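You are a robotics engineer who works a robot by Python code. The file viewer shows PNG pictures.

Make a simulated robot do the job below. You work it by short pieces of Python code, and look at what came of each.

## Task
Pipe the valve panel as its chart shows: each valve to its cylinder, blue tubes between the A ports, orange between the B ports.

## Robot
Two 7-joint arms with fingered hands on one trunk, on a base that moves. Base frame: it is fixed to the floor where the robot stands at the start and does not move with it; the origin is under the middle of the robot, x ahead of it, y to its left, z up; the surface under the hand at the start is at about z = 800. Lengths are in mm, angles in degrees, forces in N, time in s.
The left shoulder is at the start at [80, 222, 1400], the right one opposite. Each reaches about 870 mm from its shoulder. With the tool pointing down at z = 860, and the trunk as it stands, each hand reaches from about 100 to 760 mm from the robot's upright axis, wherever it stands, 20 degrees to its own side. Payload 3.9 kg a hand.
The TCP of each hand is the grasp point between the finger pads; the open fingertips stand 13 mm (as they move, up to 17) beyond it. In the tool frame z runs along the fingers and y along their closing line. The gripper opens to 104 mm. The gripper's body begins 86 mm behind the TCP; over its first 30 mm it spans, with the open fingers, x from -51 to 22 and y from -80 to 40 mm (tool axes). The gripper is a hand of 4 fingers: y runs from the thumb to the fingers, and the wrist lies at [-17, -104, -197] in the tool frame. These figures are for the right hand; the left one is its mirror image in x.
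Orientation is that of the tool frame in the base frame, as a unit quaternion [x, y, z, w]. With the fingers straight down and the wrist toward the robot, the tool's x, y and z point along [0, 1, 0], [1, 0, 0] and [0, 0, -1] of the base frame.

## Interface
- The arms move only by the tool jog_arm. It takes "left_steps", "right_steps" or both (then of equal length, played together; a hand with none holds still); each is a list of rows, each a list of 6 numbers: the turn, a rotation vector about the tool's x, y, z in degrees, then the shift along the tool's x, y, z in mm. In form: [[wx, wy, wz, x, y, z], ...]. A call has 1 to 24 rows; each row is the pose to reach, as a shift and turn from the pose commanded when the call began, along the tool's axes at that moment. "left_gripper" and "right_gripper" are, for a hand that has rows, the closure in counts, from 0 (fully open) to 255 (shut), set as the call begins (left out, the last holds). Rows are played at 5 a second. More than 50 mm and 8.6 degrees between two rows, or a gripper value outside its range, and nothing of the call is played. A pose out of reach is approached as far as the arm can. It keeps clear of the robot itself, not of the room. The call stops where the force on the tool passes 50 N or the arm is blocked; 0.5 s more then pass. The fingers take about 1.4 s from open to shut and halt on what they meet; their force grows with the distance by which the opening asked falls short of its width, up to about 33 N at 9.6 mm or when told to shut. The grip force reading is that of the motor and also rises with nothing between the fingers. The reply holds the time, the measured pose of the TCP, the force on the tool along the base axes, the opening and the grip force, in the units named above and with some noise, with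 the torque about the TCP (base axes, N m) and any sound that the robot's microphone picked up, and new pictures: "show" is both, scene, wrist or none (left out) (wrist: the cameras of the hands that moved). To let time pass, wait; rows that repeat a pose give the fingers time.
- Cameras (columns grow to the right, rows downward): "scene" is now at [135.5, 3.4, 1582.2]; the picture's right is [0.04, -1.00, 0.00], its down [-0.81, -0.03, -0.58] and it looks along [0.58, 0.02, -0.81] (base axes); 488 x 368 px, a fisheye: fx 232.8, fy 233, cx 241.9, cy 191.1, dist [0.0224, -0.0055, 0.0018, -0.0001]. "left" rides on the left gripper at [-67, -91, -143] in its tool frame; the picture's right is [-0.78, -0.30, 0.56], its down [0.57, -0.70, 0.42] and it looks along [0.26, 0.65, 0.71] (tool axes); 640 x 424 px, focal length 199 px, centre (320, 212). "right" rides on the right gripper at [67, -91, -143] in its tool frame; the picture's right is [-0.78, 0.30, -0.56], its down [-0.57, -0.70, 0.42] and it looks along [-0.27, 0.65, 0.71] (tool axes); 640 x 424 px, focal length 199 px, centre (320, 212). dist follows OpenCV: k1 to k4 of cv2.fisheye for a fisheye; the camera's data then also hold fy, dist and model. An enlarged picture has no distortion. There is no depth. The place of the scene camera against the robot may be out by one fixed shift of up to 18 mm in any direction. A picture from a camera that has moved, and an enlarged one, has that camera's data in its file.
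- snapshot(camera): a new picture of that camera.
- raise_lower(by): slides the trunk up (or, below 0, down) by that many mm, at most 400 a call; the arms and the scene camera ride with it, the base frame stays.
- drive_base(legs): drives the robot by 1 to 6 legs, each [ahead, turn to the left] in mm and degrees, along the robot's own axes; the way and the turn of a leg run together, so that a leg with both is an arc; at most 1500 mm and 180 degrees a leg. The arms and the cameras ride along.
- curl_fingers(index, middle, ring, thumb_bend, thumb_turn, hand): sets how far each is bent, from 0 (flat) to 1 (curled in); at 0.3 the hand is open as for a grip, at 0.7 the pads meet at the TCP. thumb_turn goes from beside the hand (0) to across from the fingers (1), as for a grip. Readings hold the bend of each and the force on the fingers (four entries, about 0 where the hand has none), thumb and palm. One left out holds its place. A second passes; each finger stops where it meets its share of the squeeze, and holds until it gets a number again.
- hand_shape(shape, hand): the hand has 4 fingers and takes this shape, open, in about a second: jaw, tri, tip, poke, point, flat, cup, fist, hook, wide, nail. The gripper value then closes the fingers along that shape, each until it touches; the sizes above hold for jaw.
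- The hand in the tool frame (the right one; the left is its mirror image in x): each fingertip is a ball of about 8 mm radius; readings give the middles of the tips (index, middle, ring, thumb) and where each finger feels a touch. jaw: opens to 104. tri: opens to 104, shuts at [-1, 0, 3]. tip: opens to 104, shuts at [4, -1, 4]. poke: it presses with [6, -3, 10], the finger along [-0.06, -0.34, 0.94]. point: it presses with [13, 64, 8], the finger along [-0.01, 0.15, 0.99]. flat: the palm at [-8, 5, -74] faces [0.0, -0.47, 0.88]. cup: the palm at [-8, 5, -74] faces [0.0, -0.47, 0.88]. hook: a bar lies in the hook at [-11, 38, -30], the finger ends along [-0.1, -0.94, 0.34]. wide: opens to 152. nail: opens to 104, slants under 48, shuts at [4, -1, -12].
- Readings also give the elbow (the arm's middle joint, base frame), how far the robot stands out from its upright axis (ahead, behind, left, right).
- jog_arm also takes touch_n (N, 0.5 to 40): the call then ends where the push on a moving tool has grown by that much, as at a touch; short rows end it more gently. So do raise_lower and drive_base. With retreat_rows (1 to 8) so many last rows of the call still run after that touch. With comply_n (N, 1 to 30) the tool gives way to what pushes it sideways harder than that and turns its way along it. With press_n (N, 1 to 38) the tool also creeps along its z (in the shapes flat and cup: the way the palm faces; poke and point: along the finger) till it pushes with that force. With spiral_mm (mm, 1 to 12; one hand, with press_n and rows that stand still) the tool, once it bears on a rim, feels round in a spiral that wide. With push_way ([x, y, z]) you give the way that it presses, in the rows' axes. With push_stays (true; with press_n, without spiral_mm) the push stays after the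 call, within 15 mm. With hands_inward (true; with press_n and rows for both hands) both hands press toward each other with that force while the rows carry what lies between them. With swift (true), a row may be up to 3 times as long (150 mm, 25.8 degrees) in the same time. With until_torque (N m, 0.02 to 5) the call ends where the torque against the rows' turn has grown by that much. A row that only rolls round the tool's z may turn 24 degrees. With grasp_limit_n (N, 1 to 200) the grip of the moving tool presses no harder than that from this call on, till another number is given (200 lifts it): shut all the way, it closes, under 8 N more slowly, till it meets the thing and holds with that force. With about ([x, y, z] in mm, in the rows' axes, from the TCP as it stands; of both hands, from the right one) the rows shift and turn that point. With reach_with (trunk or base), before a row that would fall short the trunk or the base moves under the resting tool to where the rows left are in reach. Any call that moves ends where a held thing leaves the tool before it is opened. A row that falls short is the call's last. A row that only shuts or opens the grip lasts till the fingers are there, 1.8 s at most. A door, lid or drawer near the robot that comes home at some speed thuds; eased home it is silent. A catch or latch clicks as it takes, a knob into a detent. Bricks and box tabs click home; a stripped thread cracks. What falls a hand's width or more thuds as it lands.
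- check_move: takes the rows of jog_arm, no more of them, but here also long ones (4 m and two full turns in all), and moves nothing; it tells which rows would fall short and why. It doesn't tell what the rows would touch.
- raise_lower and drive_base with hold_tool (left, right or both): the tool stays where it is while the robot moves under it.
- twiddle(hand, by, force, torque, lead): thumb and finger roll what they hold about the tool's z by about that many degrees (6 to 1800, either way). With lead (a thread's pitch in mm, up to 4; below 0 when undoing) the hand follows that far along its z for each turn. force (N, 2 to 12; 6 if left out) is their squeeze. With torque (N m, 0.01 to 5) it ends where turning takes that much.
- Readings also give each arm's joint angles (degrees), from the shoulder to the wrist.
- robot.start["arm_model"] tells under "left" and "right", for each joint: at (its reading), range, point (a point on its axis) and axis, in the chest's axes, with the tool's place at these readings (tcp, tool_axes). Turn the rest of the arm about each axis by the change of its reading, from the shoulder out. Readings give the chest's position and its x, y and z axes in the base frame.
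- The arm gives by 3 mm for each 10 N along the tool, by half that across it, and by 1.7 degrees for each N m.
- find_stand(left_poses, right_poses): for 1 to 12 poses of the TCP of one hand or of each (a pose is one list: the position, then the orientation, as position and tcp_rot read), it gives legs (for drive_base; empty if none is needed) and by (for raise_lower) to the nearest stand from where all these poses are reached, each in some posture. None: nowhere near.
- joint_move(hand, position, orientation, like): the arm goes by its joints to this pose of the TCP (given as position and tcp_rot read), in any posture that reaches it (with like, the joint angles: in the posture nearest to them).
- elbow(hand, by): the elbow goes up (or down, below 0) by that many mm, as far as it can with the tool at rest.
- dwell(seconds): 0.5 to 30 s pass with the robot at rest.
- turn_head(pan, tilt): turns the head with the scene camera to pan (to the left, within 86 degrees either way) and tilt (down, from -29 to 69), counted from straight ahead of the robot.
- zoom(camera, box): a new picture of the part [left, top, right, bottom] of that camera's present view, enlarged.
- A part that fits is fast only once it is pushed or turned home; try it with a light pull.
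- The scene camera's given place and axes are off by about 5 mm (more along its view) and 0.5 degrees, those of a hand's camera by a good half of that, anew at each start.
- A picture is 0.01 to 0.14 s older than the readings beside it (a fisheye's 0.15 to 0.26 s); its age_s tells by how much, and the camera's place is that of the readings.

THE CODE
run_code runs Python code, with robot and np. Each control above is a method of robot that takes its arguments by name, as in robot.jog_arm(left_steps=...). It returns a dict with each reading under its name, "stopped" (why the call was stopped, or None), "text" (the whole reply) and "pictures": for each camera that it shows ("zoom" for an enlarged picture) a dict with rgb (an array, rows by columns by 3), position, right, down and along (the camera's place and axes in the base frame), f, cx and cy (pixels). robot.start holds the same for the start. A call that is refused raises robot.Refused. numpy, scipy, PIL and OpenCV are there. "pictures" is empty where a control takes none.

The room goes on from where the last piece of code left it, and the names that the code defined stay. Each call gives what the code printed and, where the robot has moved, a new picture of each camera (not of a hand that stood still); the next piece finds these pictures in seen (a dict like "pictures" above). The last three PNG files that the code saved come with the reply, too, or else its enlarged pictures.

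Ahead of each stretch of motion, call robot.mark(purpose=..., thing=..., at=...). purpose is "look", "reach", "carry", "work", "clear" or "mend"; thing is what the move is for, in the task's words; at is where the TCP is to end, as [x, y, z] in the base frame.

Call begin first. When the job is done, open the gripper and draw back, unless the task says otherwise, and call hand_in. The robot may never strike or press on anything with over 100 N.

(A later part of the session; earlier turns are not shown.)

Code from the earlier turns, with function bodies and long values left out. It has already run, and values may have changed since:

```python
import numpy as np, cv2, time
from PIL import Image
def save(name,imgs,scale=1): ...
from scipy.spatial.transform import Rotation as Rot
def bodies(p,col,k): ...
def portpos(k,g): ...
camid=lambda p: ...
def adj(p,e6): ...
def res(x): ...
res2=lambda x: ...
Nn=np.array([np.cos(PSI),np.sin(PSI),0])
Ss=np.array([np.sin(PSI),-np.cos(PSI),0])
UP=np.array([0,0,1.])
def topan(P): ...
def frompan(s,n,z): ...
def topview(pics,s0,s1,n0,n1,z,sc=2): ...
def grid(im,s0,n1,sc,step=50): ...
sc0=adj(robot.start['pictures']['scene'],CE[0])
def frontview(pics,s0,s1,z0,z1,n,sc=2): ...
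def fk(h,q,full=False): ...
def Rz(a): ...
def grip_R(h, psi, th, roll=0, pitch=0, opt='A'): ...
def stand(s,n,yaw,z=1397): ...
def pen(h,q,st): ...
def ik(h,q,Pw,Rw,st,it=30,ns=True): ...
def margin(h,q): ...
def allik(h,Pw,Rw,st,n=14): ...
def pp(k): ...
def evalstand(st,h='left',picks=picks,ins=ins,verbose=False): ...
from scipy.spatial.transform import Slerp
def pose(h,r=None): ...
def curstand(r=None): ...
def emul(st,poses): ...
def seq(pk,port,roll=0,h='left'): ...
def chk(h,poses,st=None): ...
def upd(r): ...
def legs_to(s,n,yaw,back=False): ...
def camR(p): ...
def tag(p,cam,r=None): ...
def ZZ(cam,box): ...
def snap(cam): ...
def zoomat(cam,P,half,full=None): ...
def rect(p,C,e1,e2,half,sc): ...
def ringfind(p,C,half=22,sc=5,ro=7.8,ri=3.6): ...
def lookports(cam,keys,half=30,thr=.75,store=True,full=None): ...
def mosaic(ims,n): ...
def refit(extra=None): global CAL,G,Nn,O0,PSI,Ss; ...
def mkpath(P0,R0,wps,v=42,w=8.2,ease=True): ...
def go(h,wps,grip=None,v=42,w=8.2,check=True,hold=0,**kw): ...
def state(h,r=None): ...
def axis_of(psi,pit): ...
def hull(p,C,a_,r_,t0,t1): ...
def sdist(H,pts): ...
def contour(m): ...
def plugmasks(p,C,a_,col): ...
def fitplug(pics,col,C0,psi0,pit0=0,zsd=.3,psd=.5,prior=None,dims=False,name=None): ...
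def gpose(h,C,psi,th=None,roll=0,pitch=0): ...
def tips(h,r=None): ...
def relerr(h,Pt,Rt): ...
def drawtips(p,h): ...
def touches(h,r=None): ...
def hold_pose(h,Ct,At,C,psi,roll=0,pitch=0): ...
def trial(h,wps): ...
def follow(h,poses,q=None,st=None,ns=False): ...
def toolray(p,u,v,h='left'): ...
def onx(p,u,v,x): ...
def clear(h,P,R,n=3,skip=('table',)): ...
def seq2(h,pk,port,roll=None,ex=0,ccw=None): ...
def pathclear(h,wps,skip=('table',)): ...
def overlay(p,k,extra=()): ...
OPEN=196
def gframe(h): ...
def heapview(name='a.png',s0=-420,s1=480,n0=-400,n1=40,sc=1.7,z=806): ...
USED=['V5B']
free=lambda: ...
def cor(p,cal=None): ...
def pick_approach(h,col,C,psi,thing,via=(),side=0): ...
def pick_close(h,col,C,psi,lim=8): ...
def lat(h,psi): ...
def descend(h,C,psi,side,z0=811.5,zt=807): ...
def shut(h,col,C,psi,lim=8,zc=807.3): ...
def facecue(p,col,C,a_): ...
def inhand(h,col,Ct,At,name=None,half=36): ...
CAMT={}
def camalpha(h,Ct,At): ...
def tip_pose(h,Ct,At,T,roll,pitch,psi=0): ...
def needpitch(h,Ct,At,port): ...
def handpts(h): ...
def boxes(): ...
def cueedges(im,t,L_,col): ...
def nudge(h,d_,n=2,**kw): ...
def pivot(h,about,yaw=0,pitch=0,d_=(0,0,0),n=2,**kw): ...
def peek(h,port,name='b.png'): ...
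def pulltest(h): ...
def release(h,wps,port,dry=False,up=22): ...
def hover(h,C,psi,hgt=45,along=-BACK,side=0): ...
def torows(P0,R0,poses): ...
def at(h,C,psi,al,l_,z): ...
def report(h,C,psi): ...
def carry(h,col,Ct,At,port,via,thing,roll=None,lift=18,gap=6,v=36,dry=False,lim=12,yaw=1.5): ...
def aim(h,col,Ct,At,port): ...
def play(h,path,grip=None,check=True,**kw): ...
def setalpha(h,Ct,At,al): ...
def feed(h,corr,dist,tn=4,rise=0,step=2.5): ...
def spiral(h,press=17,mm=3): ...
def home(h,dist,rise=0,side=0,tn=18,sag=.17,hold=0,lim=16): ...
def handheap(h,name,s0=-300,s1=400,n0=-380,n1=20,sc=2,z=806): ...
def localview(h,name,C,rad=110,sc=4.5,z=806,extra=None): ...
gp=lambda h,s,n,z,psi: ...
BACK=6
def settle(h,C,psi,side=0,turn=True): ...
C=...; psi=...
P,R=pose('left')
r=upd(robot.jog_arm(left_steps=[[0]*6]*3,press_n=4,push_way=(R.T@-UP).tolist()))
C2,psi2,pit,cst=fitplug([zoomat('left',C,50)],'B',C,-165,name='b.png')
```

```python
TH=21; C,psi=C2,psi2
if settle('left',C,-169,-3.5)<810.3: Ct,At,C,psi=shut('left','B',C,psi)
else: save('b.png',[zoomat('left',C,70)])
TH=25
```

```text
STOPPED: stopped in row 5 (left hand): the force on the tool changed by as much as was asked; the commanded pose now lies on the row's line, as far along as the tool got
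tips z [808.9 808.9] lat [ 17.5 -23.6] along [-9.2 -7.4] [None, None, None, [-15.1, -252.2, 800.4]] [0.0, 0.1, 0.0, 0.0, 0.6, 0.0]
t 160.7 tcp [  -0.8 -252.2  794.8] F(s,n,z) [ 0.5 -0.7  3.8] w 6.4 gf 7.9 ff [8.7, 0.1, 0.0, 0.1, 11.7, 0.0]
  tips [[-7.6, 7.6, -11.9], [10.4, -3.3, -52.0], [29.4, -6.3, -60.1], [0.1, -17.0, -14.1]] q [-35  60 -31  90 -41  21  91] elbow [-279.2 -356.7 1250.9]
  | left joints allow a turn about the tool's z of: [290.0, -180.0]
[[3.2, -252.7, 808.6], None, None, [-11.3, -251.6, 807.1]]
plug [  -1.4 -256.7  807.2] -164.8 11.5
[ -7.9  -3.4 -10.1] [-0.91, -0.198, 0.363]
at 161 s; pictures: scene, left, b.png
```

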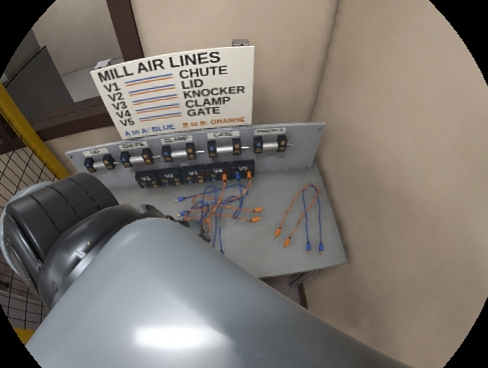

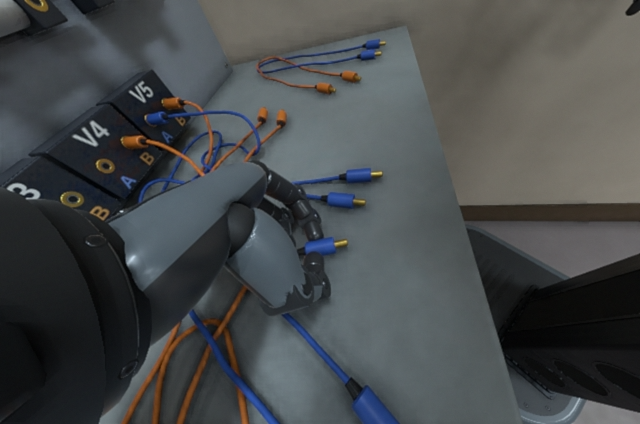

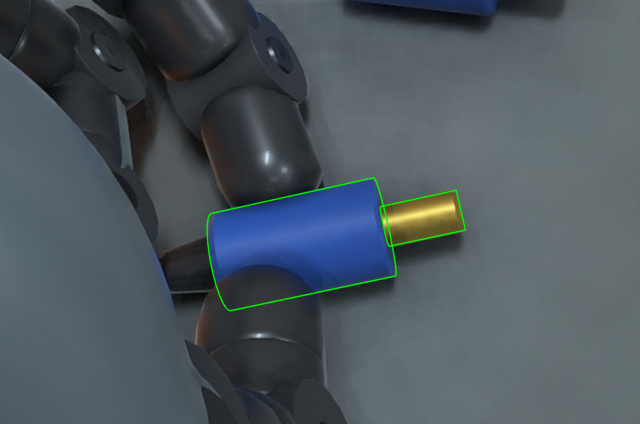

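```python
ROLLS={'left':-28,'right':28}
r=carry('left','B',Ct,At,'V4A',[(8,-310,842,-150,0),(50,-295,868,-110,.1),(80,-200,885,-55,.5),(72,-105,875,-15,.9)],'blue tube plug to V4 A',lim=10)
if r and not r['stopped']: Ct,At=aim('left','B',Ct,At,'V4A')
```

```text
pitch 1.0 rows 23 clear (4.8, 'thip', 'plugV4B') seated [(1.9, 'cam', 'board'), (3.9, 'thip', 'valves'), (5.3, 'thip', 'plugV4B')]
t 165.8 tcp [ 73.2 -31.7 842.3] F(s,n,z) [-0.9 -0.6 -0.6] w 3.8 gf 9.5 ff [10.1, 0.1, 0.0, 0.0, 10.0, 0.0]
  tips [[-8.0, 5.2, -11.4], [11.3, -1.2, -56.9], [29.7, -3.6, -64.6], [1.8, -15.6, -12.2]] q [-10  13  -1  95  -1 -83 156] elbow [ -88.6 -400.5 1095.6]
  | left joints allow a turn about the tool's z of: [120.0, -130.0]
inhand: C [ 72.9 -26.1 855.6] psi -4.8 pit 0.8 cost 27.8 tip [ 74.8  -3.5 855.9] Ct [-8.2 -8.  -8.8] d 0.54 alpha 4.0 (was 5.1) pinch at -6.1
port [ 69.   -0.  855.1] touch [[65.2, -30.4, 852.7], None, None, [77.1, -33.8, 858.4]]
at 166 s; pictures: scene, left, a.png
```

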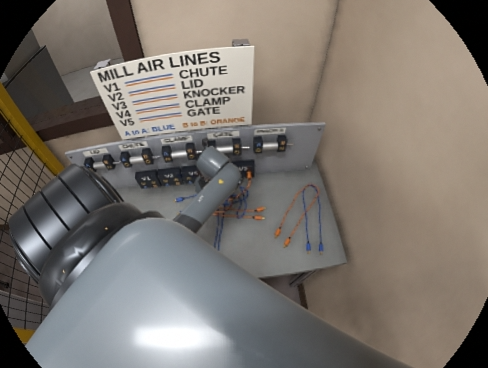

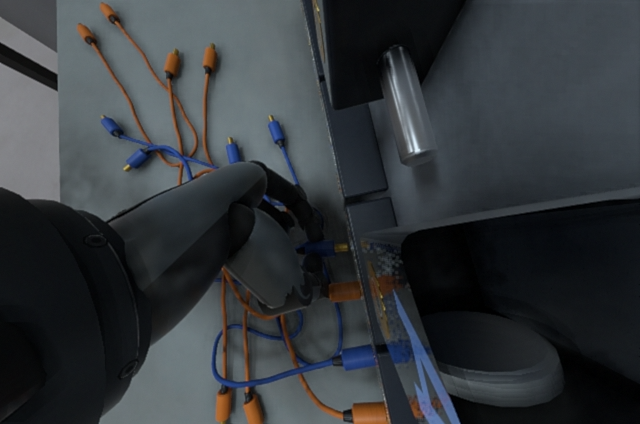

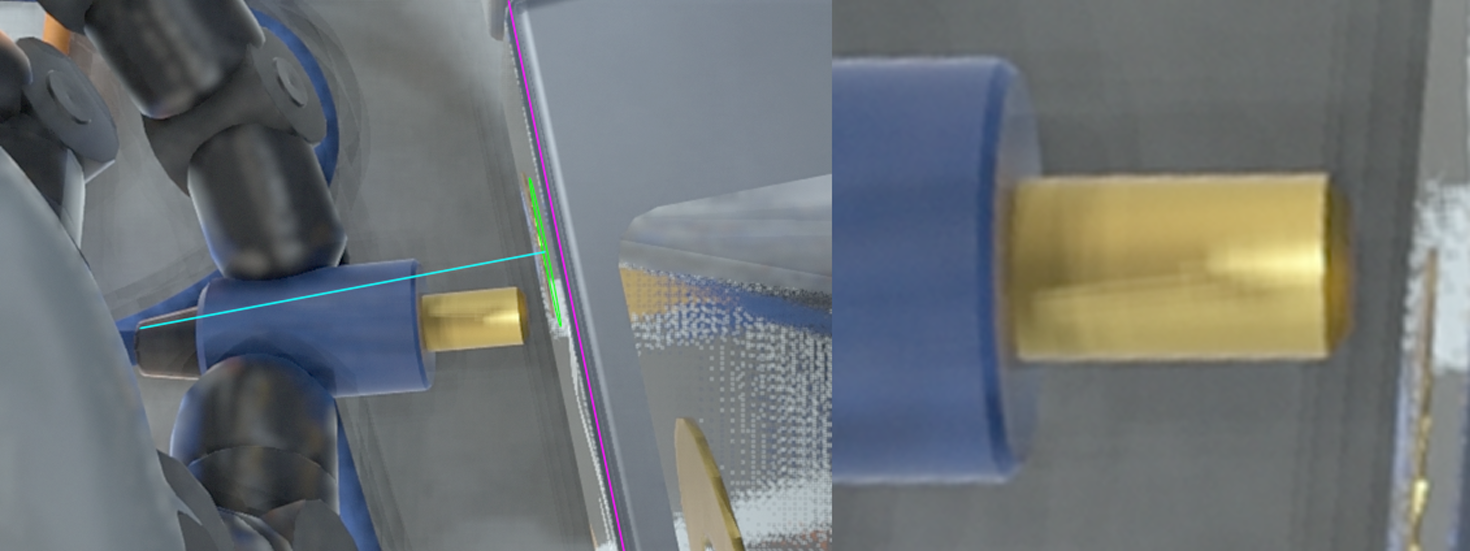

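```python
def correct(h,col,Ct,At,port,al=None,off=(0,-.8,0),gap=4,roll=None,yaw=2,pit=None):
    if al is not None: Ct,At=setalpha(h,Ct,At,al)
    roll=ROLLS[h] if roll is None else roll; pit=needpitch(h,Ct,At,port) if pit is None else pit; yaw*=(1 if h=='left' else -1)
    T=pp(port)+Ss*off[0]+Nn*(off[1]-gap)+UP*off[2]
    r=go(h,[tip_pose(h,Ct,At,T,roll,pit,yaw)],v=6,w=4); state(h); print('pitch',round(pit,1))
    return aim(h,col,Ct,At,port)
Ct,At=correct('left','B',Ct,At,'V4A',6.5,(-.3,-.8,0))
```

```text
t 167.5 tcp [ 72.1 -33.5 841. ] F(s,n,z) [-1.   0.2 -1.4] w 3.8 gf 9.9 ff [10.1, 0.1, 0.0, 0.1, 10.0, 0.1]
  tips [[-8.0, 5.2, -11.4], [11.3, -1.2, -56.9], [29.7, -3.6, -64.6], [1.8, -15.6, -12.2]] q [ -9  11   1  94  -3 -86 161] elbow [ -77.1 -401.1 1097.7]
  | left joints allow a turn about the tool's z of: [140.0, -130.0]
pitch 3.5
inhand: C [ 70.9 -27.5 853.3] psi 2.6 pit -0.0 cost 27.4 tip [ 69.9  -4.9 853.3] Ct [-8.3 -7.4 -8. ] d 0.52 alpha 3.8 (was 7.5) pinch at -6.7
port [ 69.   -0.  855.1] touch [[64.1, -33.2, 850.1], None, None, [75.8, -35.4, 856.4]]
at 167 s; pictures: scene, left, a.png
```

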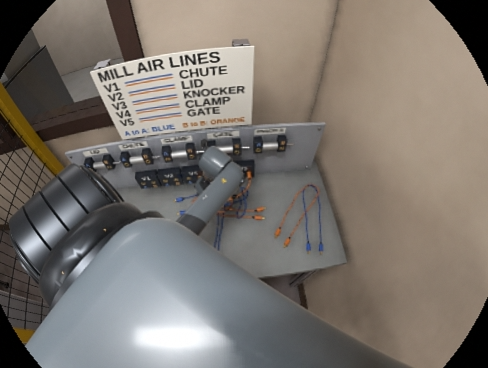

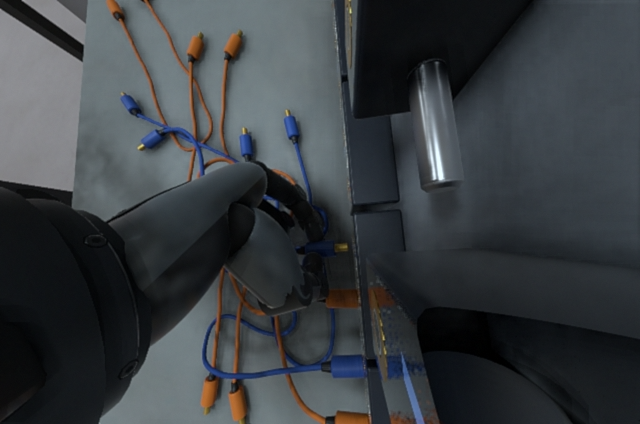

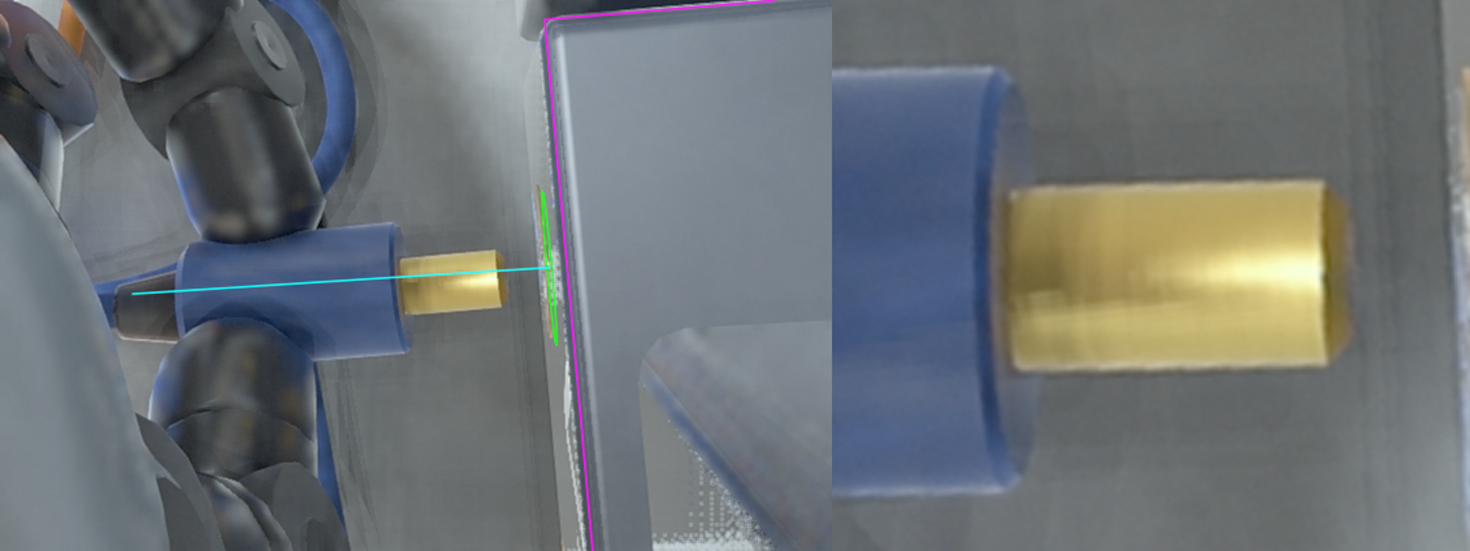

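```python
def feed(h,corr,gap,depth=6,tn=4.5,rise=0,step=2.3):
    P,R=pose(h); dist=gap+depth; ds=np.linspace(0,dist,int(np.ceil(dist/step))+1)[1:]; corr=Ss*corr[0]+UP*corr[1]
    rows=[np.r_[0,0,0,R.T@(corr+Nn*.5)].tolist()]*(1 if np.linalg.norm(corr)>.8 else 0)+[np.r_[0,0,0,R.T@(corr+Nn*d_+UP*rise*np.clip((d_-gap-1.5)/3,0,1))].tolist() for d_ in ds]
    r=upd(robot.jog_arm(**{h+'_steps':rows},touch_n=tn)); state(h); d_=topan(pose(h)[0])-topan(P); print('moved',d_,touches(h)); return d_[1]-gap
def peek(h,port,name='b.png'):
    z=zoomat(h,pp(port)-Nn*14,36); im=overlay(z,port); g_=lambda a_: np.clip(255*(a_/255.)**.6,0,255).astype(np.uint8)
    zc=cor(z); C=pp(port)-Nn*9; v_=zc['position']-C; v_-=Nn*(v_@Nn); v_/=np.linalg.norm(v_)
    save(name,[g_(im),g_(rect(zc,C,Nn,np.cross(v_,Nn),10.6,20))],1.3)
    P,R=pose(h); print('cam',topan(P+R@CAMT[h]['position']))
robot.mark(purpose='work',thing='blue tube plug into V4 A',at=(pp('V4A')-Nn*18).tolist())
dep=feed('left',(-1.7,.4),4.2,rise=1.6); peek('left','V4A')
```

```text
t 169.1 tcp [ 68.9 -26.1 842.5] F(s,n,z) [ 0.1 -3.4 -0.3] w 3.5 gf 9.9 ff [10.0, 0.0, 0.0, 0.0, 10.2, 0.0]
  tips [[-8.0, 5.2, -11.4], [11.3, -1.2, -56.9], [29.7, -3.6, -64.6], [1.6, -16.1, -13.6]] q [ -8  11   2  93  -2 -86 160] elbow [ -75.2 -394.8 1095. ]
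  | left joints allow a turn about the tool's z of: [140.0, -130.0]
moved [-3.2  7.4  1.5] [[61.1, -26.4, 852.7], None, None, [73.1, -27.5, 858.8]]
cam [  54.7   -0.7 1021.3]
at 169 s; pictures: scene, left, b.png
```

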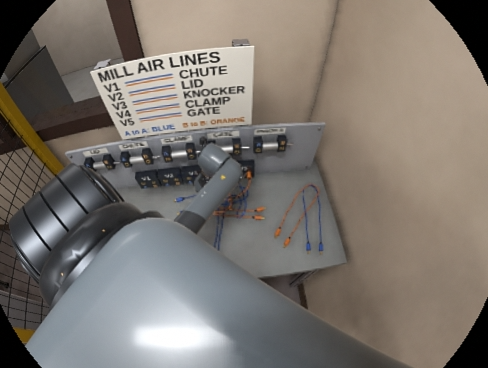

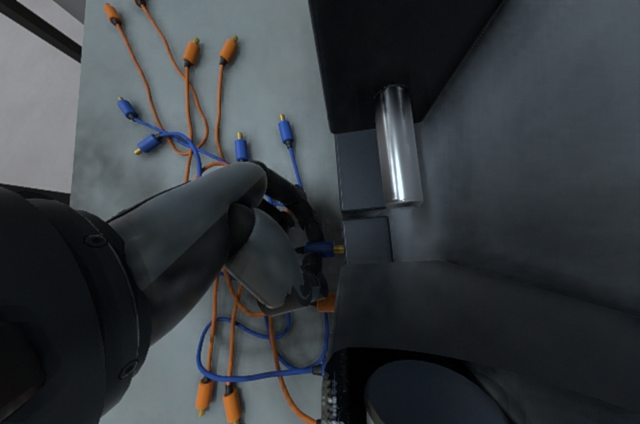

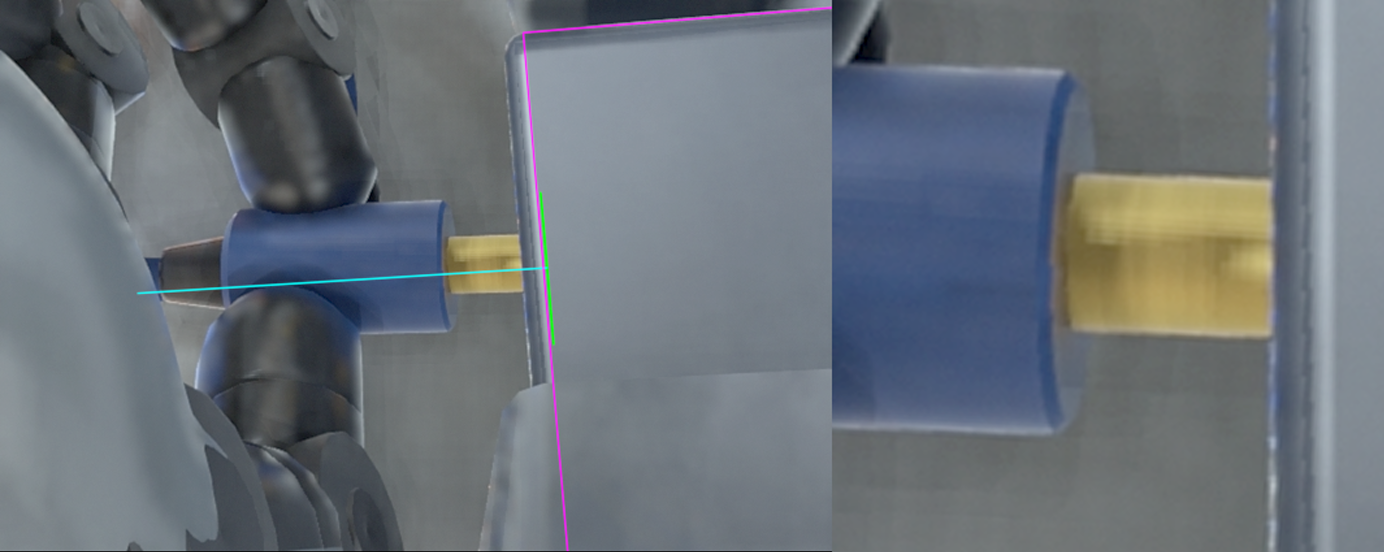

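```python
ok=home('left',15,.8,1.4,tn=15,sag=.12); peek('left','V4A')
```

```text
t 170.9 tcp [ 68.7 -17.  843.4] F(s,n,z) [ -3.4 -12.7  -1.6] w 1.4 gf 15.8 ff [20.0, 0.0, 0.0, 0.0, 16.8, 0.1]
  tips [[-8.0, 5.2, -11.4], [11.3, -1.2, -56.9], [29.7, -3.6, -64.6], [3.3, -15.2, -13.7]] q [ -6  13   2  91   0 -86 160] elbow [ -72.  -382.9 1096.7]
  | left joints allow a turn about the tool's z of: [130.0, -120.0]
  | heard: snap
moved [-0.2  9.1  0.9] turn [-0.4  0.2  0.2] [[61.3, -16.3, 852.3], None, None, [72.8, -20.6, 858.4]]
cam [  55.     9.6 1022.1]
at 171 s; pictures: scene, left, b.png
```

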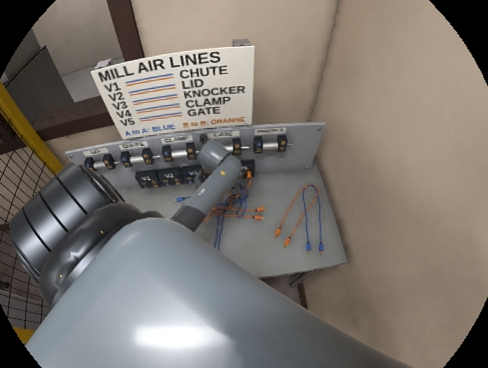

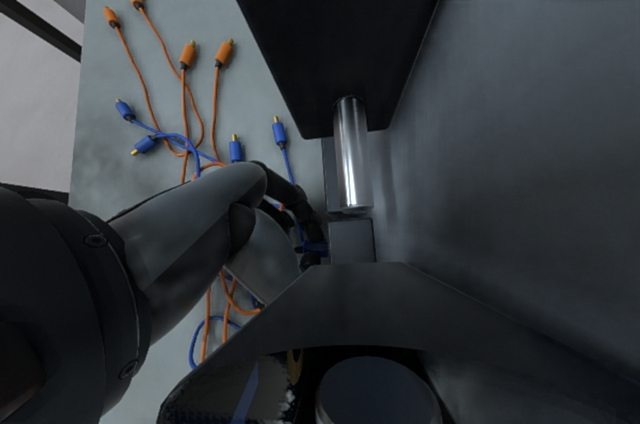

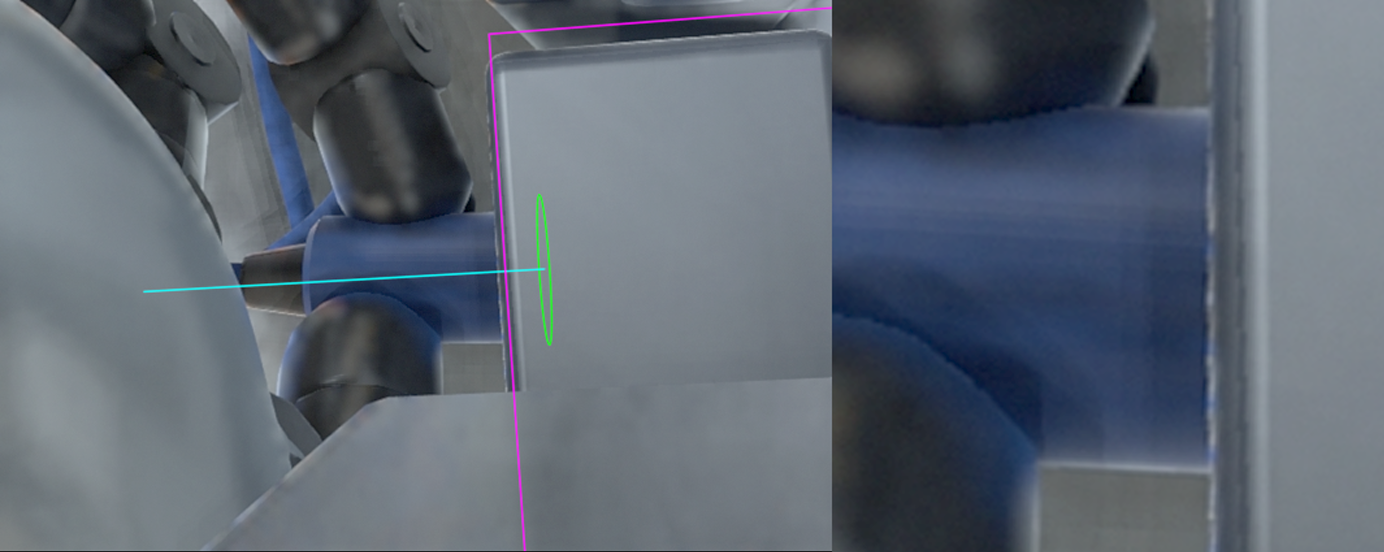

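```python
if pulltest('left'):
    USED.append('V4A'); TH=22
    C0=frompan(220,-129,807)
    r=release('left',[gpose('left',frompan(140,-130,915),-45),hover('left',C0,-82,55,-22,4)],'V4 A'); state('left')
    fl=localview('left','a.png',frompan(190,-140,807),130,4)
    for nm,c0,ps in(('O3b',(220,-129),-82),('O4a',(203,-167),-82)):
        C_,p_,_,cst=fitplug([zoomat('left',frompan(*c0,807),45,fl)],'O',frompan(*c0,807),ps); print(nm,topan(C_),round(p_,1),round(cst,1))
        if nm=='O3b': C,psi=C_,p_
    heapview('b.png',-200,480,-400,40,2.2)
    fs=cor(snap('scene')); t2=[cor(ZZ('scene',[u,v,u+80,v+80])) for u in (80,140,200) for v in (40,100)]
    Image.fromarray(grid(frontview(t2,-300,300,1000,1400,35,2),-300,1400,2)).save('c.png'); print(topan(fs['position']),topan(sc0['position']))
```

```text
pull: F [-2.5 -0.9 -0.2] moved [ 0.6 -1.1  0.9] []
clear (43.9, 'thip', 'plugV4A') 15
t 175.7 tcp [ 202.3 -151.7  848.1] F(s,n,z) [-0.1 -0.6  0.4] w 24.7 gf 0.0 ff [0.0, 0.1, 0.0, 0.0, 0.1, 0.0]
  tips [[-8.6, 18.7, -12.3], [11.3, -2.6, -46.0], [30.7, -7.1, -53.6], [0.3, -20.8, -13.6]] q [-13  33 -42 103 -25 -69 129] elbow [-160.9 -366.5 1128.4]
  | left joints allow a turn about the tool's z of: [70.0, -110.0]
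O3b [ 227.2 -131.5  807. ] -77.4 3.7
O4a [ 215.1 -162.4  807. ] -101.1 14.6
[ 120.3 -501.2 1547.4] [ -52.6 -631.2 1571.3]
at 176 s; pictures: scene, left, a.png, b.png, c.png
```

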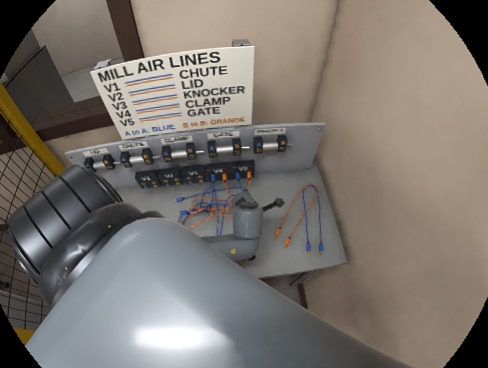

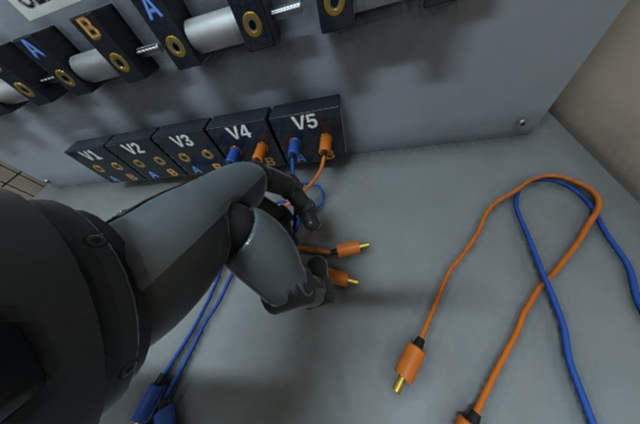

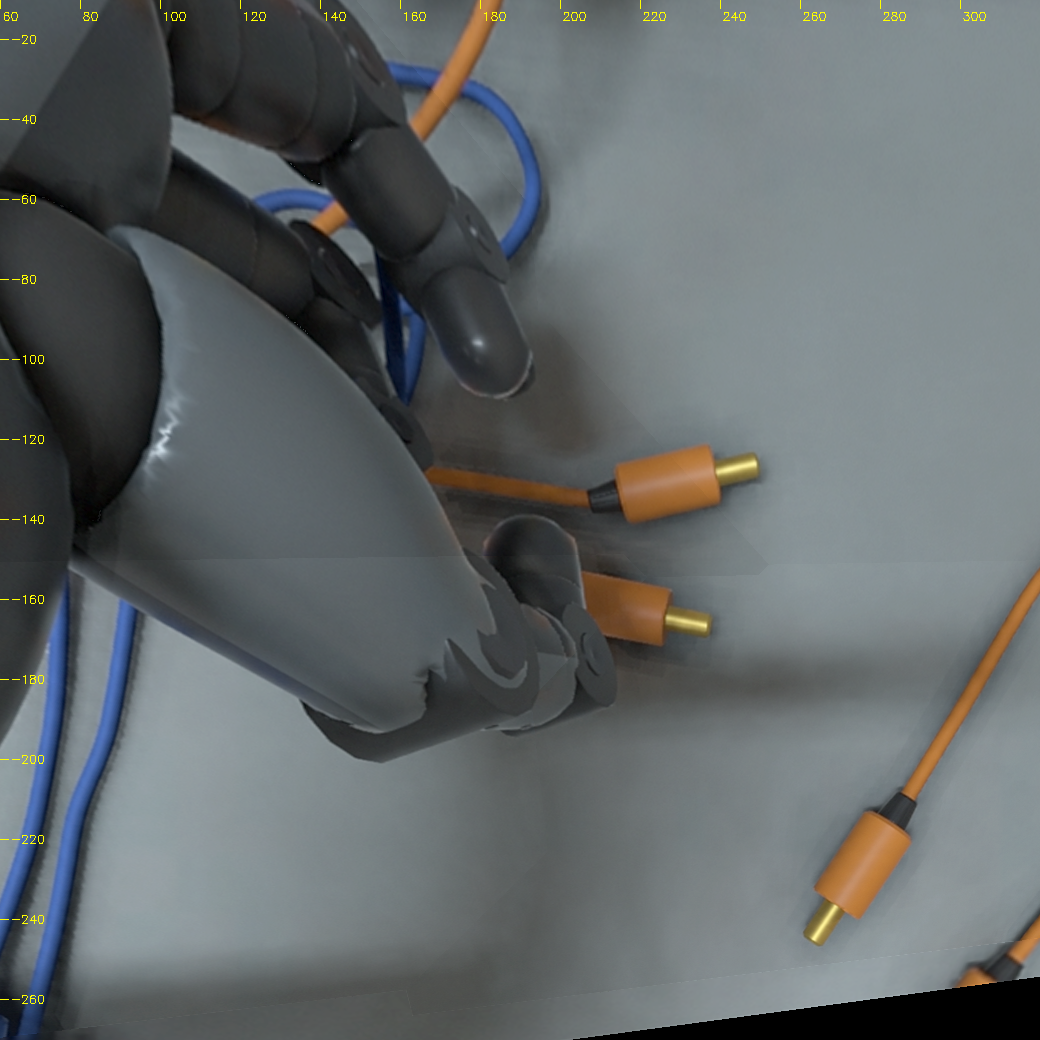

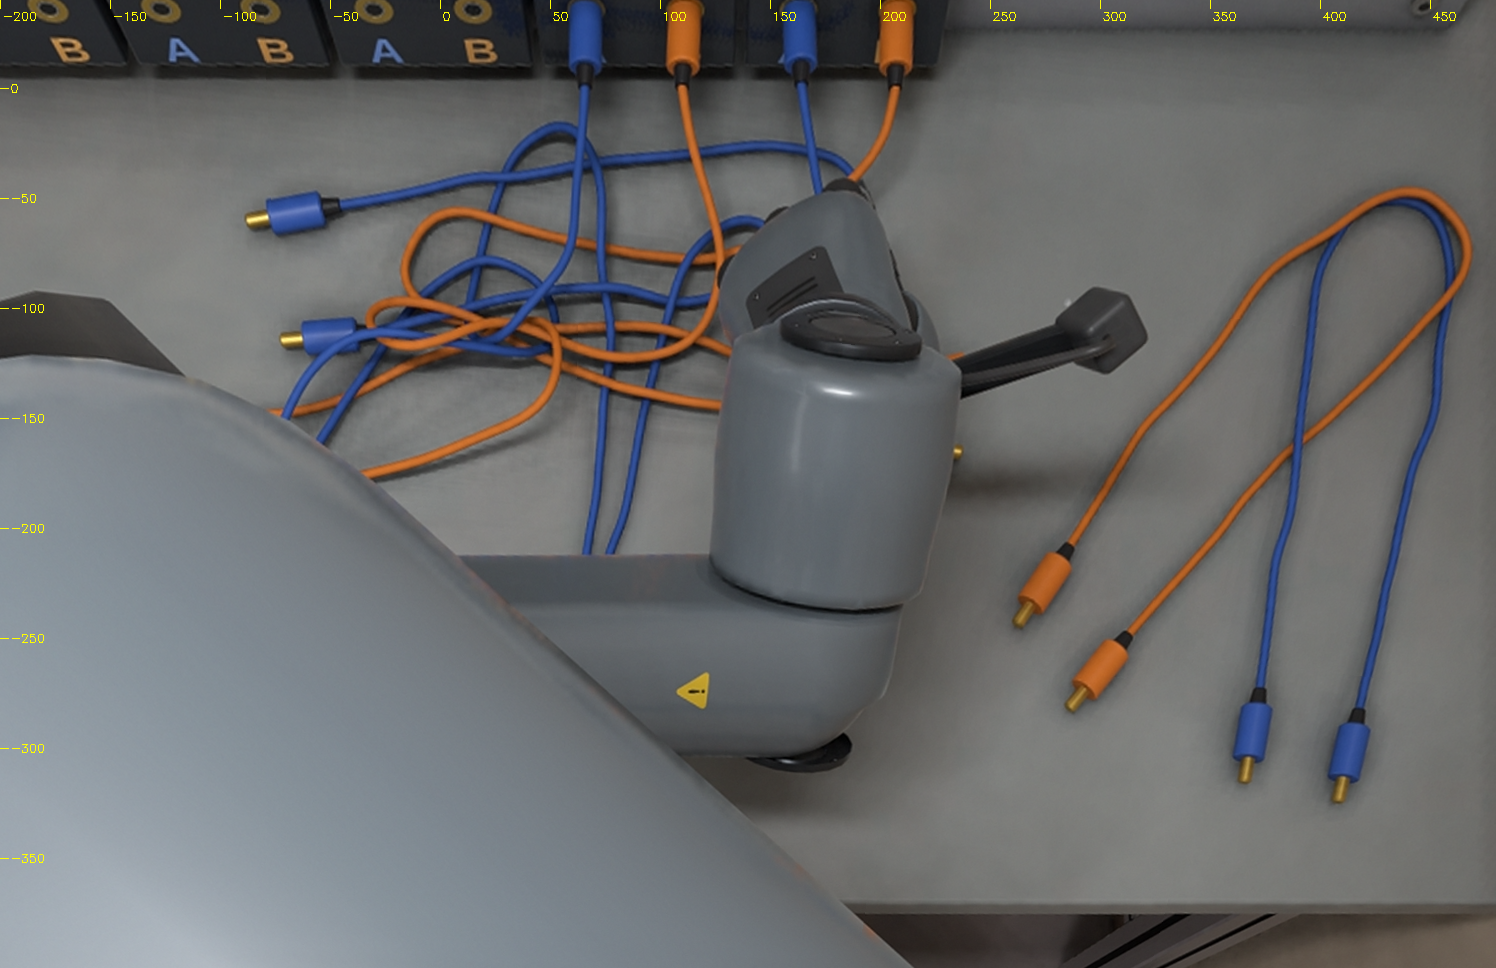

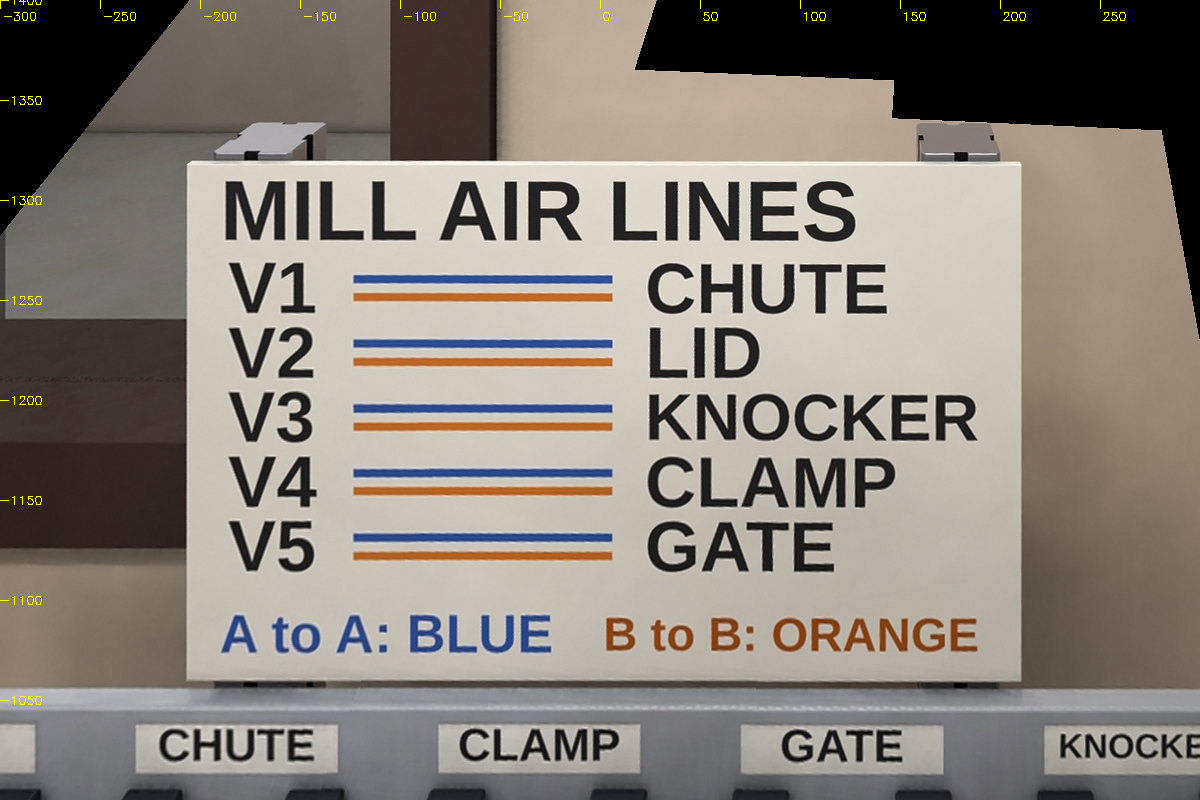

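```python
WIDE=118
def fpose(h,finger,W,psi,roll=0,th=None):
    # pose that puts a straightened fingertip's middle at W
    sg=np.array([1 if h=='left' else -1,1,1]); ft=np.array({'thumb':(-.7,-37.3,3.3),'index':(-10.4,35.5,4.3)}[finger])*sg
    R=gpose(h,W,psi,th,roll)[1]; return W-R@ft,R
robot.mark(purpose='reach',thing='orange tube plug for GATE B, easing its neighbour aside',at=C.tolist())
ft=lambda s,n,z: fpose('left','thumb',frompan(s,n,z),-88,5)
r=go('left',[ft(238,-150,840),ft(238,-149.5,814)],grip=WIDE,v=14,touch_n=4); print([topan(t) for t in tips('left')[[0,3]]],r['left_fingertips'],r['left_gripper_width'])
save('a.png',[zoomat('left',frompan(220,-140,807),70)])
if not r['stopped']:
    r=play('left',[ft(*x) for x in((233,-149,812.3),(227,-149,812),(221,-151,812),(217,-157,812),(215,-164,812),(214,-171,812))],check=False,touch_n=5); print([topan(t) for t in tips('left')[[0,3]]],touches('left'))
    C,psi,_,cst=fitplug([zoomat('left',C,45)],'O',C,psi); print(topan(C),psi,cst)
    save('b.png',[zoomat('left',frompan(220,-160,807),70)])
```

```text
[array([220.8, -77.5, 826.9]), array([ 233.8, -148.2,  824.2])] [[-9.7, 34.3, -7.2], [11.3, -2.6, -46.0], [30.7, -7.1, -53.6], [-0.3, -37.0, -8.3]] 55.4
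[array([ 193.3, -103. ,  827.5]), array([ 206.4, -173.7,  824.3])] None
[ 225.3 -133.   806.9] -77.09806505273694 5.628214220126679
at 181 s; pictures: scene, left, a.png, b.png
```

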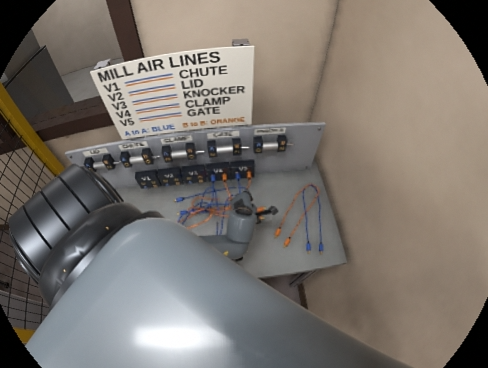

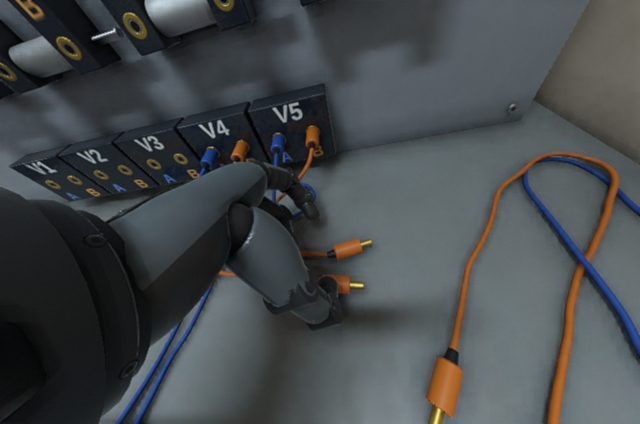

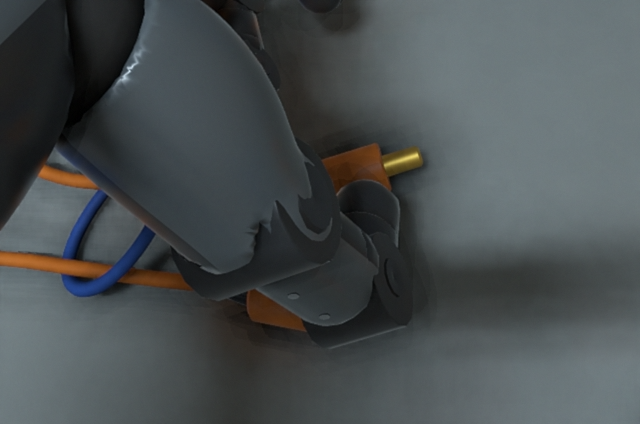

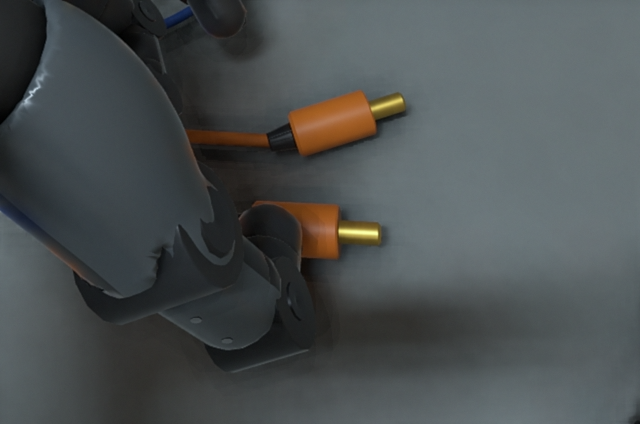

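```python
WIDE=58
def fpose(h,finger,W,psi,roll=0,th=None):
    sg=np.array([1 if h=='left' else -1,1,1]); ft=np.array({'thumb':(-.9,-47.5,3.1),'index':(-11.2,46.5,4.6)}[finger])*sg
    R=gpose(h,W,psi,th,roll)[1]; return W-R@ft,R
robot.mark(purpose='mend',thing='neighbour of the orange tube plug for GATE B',at=C.tolist())
ft=lambda s,n,z: fpose('left','index',frompan(s,n,z),-88,0)
r=go('left',[ft(222,-125,842),ft(234,-149,832),ft(234,-150,818)],grip=WIDE,v=14,touch_n=4); T=tips('left'); print([topan(t) for t in T[[0,3]]],r['left_fingertips'],r['left_gripper_width'])
save('a.png',[zoomat('left',frompan(220,-150,807),70)])
e_=frompan(234,-150,818)-T[0]; print(e_)
if not r['stopped'] and np.linalg.norm(e_)<5:
    r=play('left',[(lambda p:(p[0]+e_,p[1]))(ft(*x)) for x in((232,-150,812.5),(226,-150,812),(220,-151,812),(216,-157,812),(214,-164,812),(213,-171,812))],check=False,touch_n=5); print([topan(t) for t in tips('left')[[0,3]]],touches('left'))
    save('b.png',[zoomat('left',frompan(220,-160,807),70)])
```

```text
[array([ 234.8, -150.8,  819.6]), array([ 252.6, -244.9,  823.6])] [[-11.4, 46.1, 3.4], [11.3, -2.6, -46.0], [30.7, -7.1, -53.6], [0.4, -49.0, 2.1]] 77.0
[ 0.5  1.  -1.6]
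[array([ 213.7, -171.1,  811.5]), array([ 231.8, -265.2,  815.3])] None
at 187 s; pictures: scene, left, a.png, b.png
```

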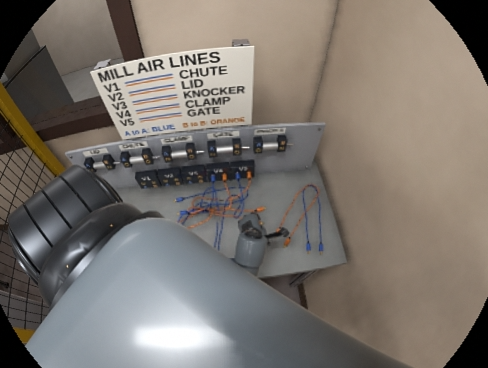

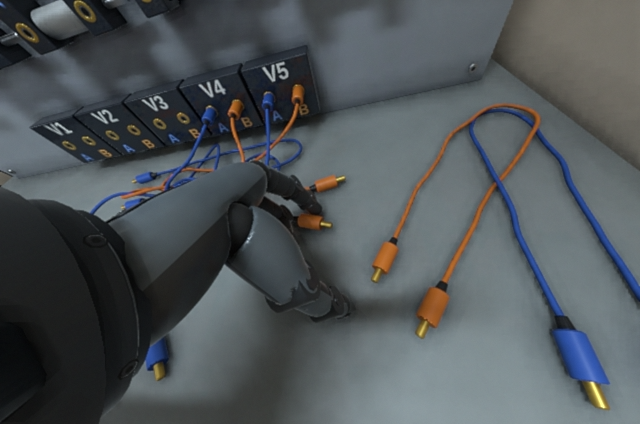

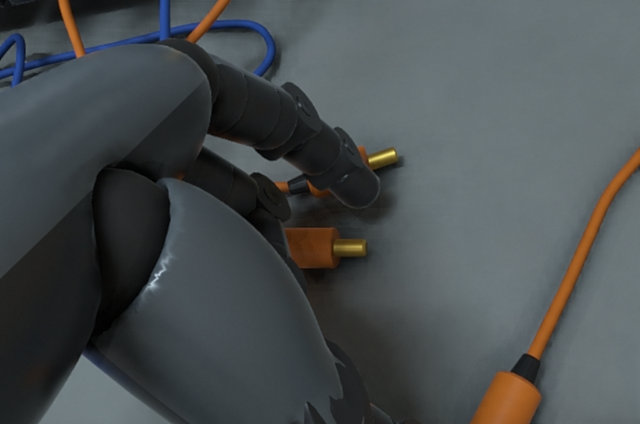

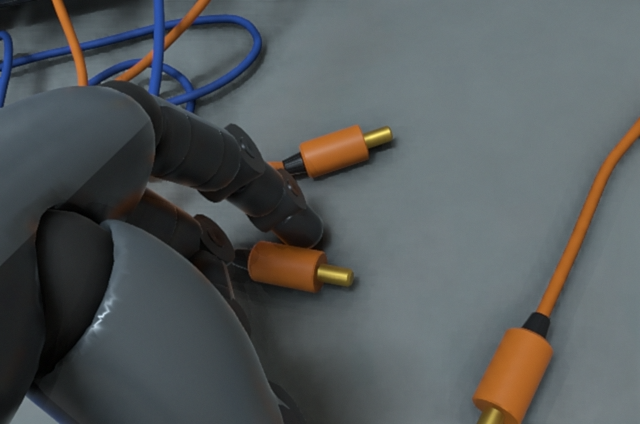

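```python
def pick(h,col,C,psi,thing,side=0,via=(),lift=0,hpsi=None,v=30,zlim=810.3):
    robot.mark(purpose='reach',thing=thing,at=C.tolist()); P,R=pose(h); hp=psi if hpsi is None else hpsi
    wps=([(P+UP*lift,R)] if lift else [])+list(via)+[at(h,C,hp,-BACK,side-2,834),at(h,C,hp,-BACK,side,822)]
    r=go(h,wps,grip=OPEN,v=v)
    C,psi,_,cst=fitplug([zoomat(h,C,40)],col,C,psi,name='a.png'); print('plug',topan(C),round(psi,1),round(cst,1))
    if settle(h,C,psi if hpsi is None else hpsi,side)<zlim: return shut(h,col,C,psi)
    save('b.png',[zoomat(h,C,70)]); print('NOT DOWN'); return None,None,C,psi
TH=24
C,psi,_,cst=fitplug([zoomat('left',C,45)],'O',C,psi); print(topan(C),psi,cst)
Ct,At,C,psi=pick('left','O',C,psi,'orange tube plug for GATE B',side=2,lift=18,hpsi=-82)
```

```text
[ 225.8 -131.6  806.9] -78.03960853746779 8.31309785903866
plug [ 225.8 -131.8  806.9] -76.8 15.3
STOPPED: stopped in row 6 (left hand): the force on the tool changed by as much as was asked; the commanded pose now lies on the row's line, as far along as the tool got
tips z [808.9 810.5] lat [ 22.3 -17.8] along [-9.7 -6.5] [None, None, None, [219.1, -145.5, 800.2]] [0.0, 0.0, 0.0, 0.1, 0.5, 0.0]
t 192.5 tcp [ 217.7 -130.3  797. ] F(s,n,z) [-0.  -0.3  4.4] w 7.3 gf 8.2 ff [7.2, 0.1, 0.0, 0.0, 11.0, 0.0]
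  tips [[-8.1, 7.9, -12.5], [11.6, -2.7, -53.8], [29.1, -6.2, -61.5], [0.5, -14.5, -13.1]] q [ -8  30 -43  89 -27 -59 135] elbow [-132.6 -354.6 1118.9]
  | left joints allow a turn about the tool's z of: [70.0, -120.0]
[[216.8, -125.9, 810.2], None, None, [217.9, -139.2, 808.0]]
plug [ 225.8 -130.5  807.3] -86.4 26.1
[-10.8  -4.3  -6.1] [-0.85, -0.336, 0.407]
at 193 s; pictures: scene, left, a.png, b.png
```

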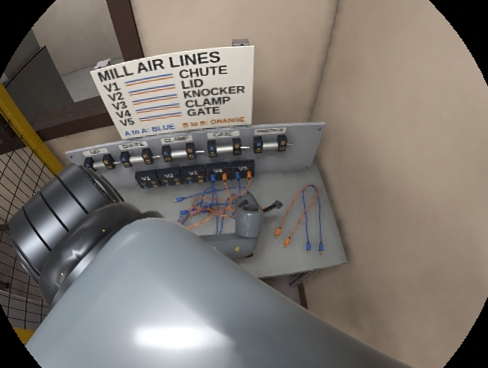

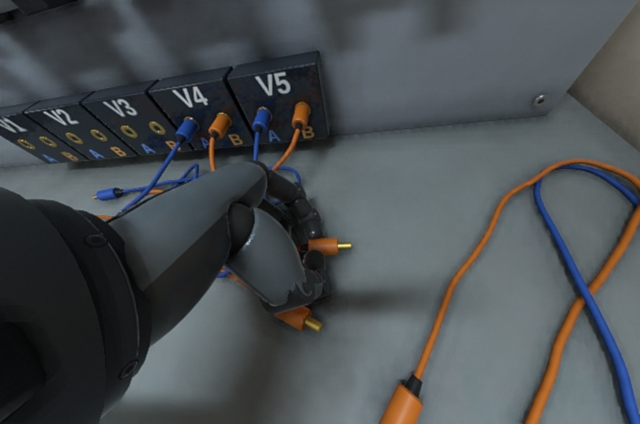

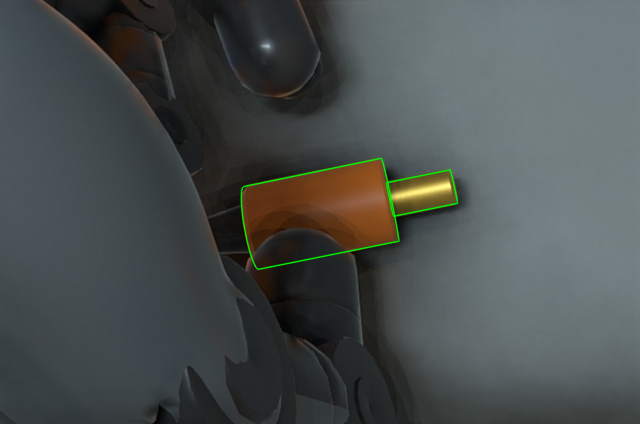

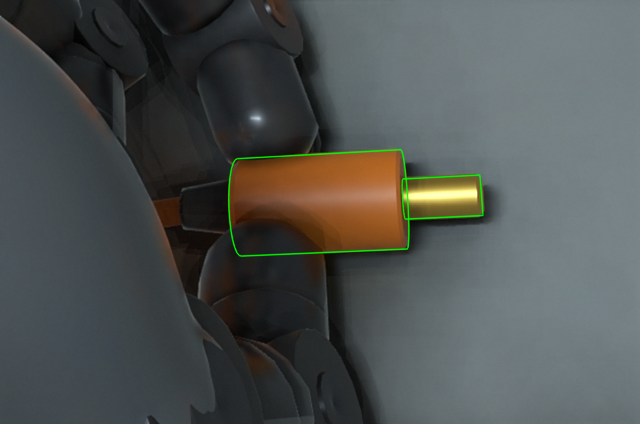

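```python
robot.mark(purpose='carry',thing='orange tube plug to GATE B',at=(pp('GAB')-Nn*18).tolist())
P,R=pose('left')
r=go('left',[(P+UP*16,R),hold_pose('left',Ct,At,frompan(225,-130,855),-78,-5)],v=20,grip=255,grasp_limit_n=10); state('left'); print(r.get('left_touch'))
Ct,At=aim('left','O',Ct,At,'GAB') if False else inhand('left','O',Ct,At,'a.png')
```

```text
t 193.9 tcp [ 217.5 -130.5  842.4] F(s,n,z) [-0.2  0.7 -0.9] w 6.0 gf 4.7 ff [5.4, 0.1, 0.0, 0.1, 5.1, 0.1]
  tips [[-8.1, 7.9, -12.5], [10.8, -2.1, -54.9], [29.8, -4.6, -62.9], [1.1, -15.1, -12.6]] q [ -9  27 -38  99 -19 -71 130] elbow [-127.7 -366.2 1116.7]
  | left joints allow a turn about the tool's z of: [70.0, -100.0]
[[-4.7, 2.5, -12.1], None, None, [-0.7, -8.9, -11.3]]
inhand: C [ 226.3 -130.1  855. ] psi -80.6 pit 1.1 cost 21.0 tip [ 248.7 -126.4  855.4] Ct [-11.4  -6.5  -8. ] d 0.92 alpha 6.7 (was 4.2) pinch at -10.0
at 194 s; pictures: scene, left, a.png
```

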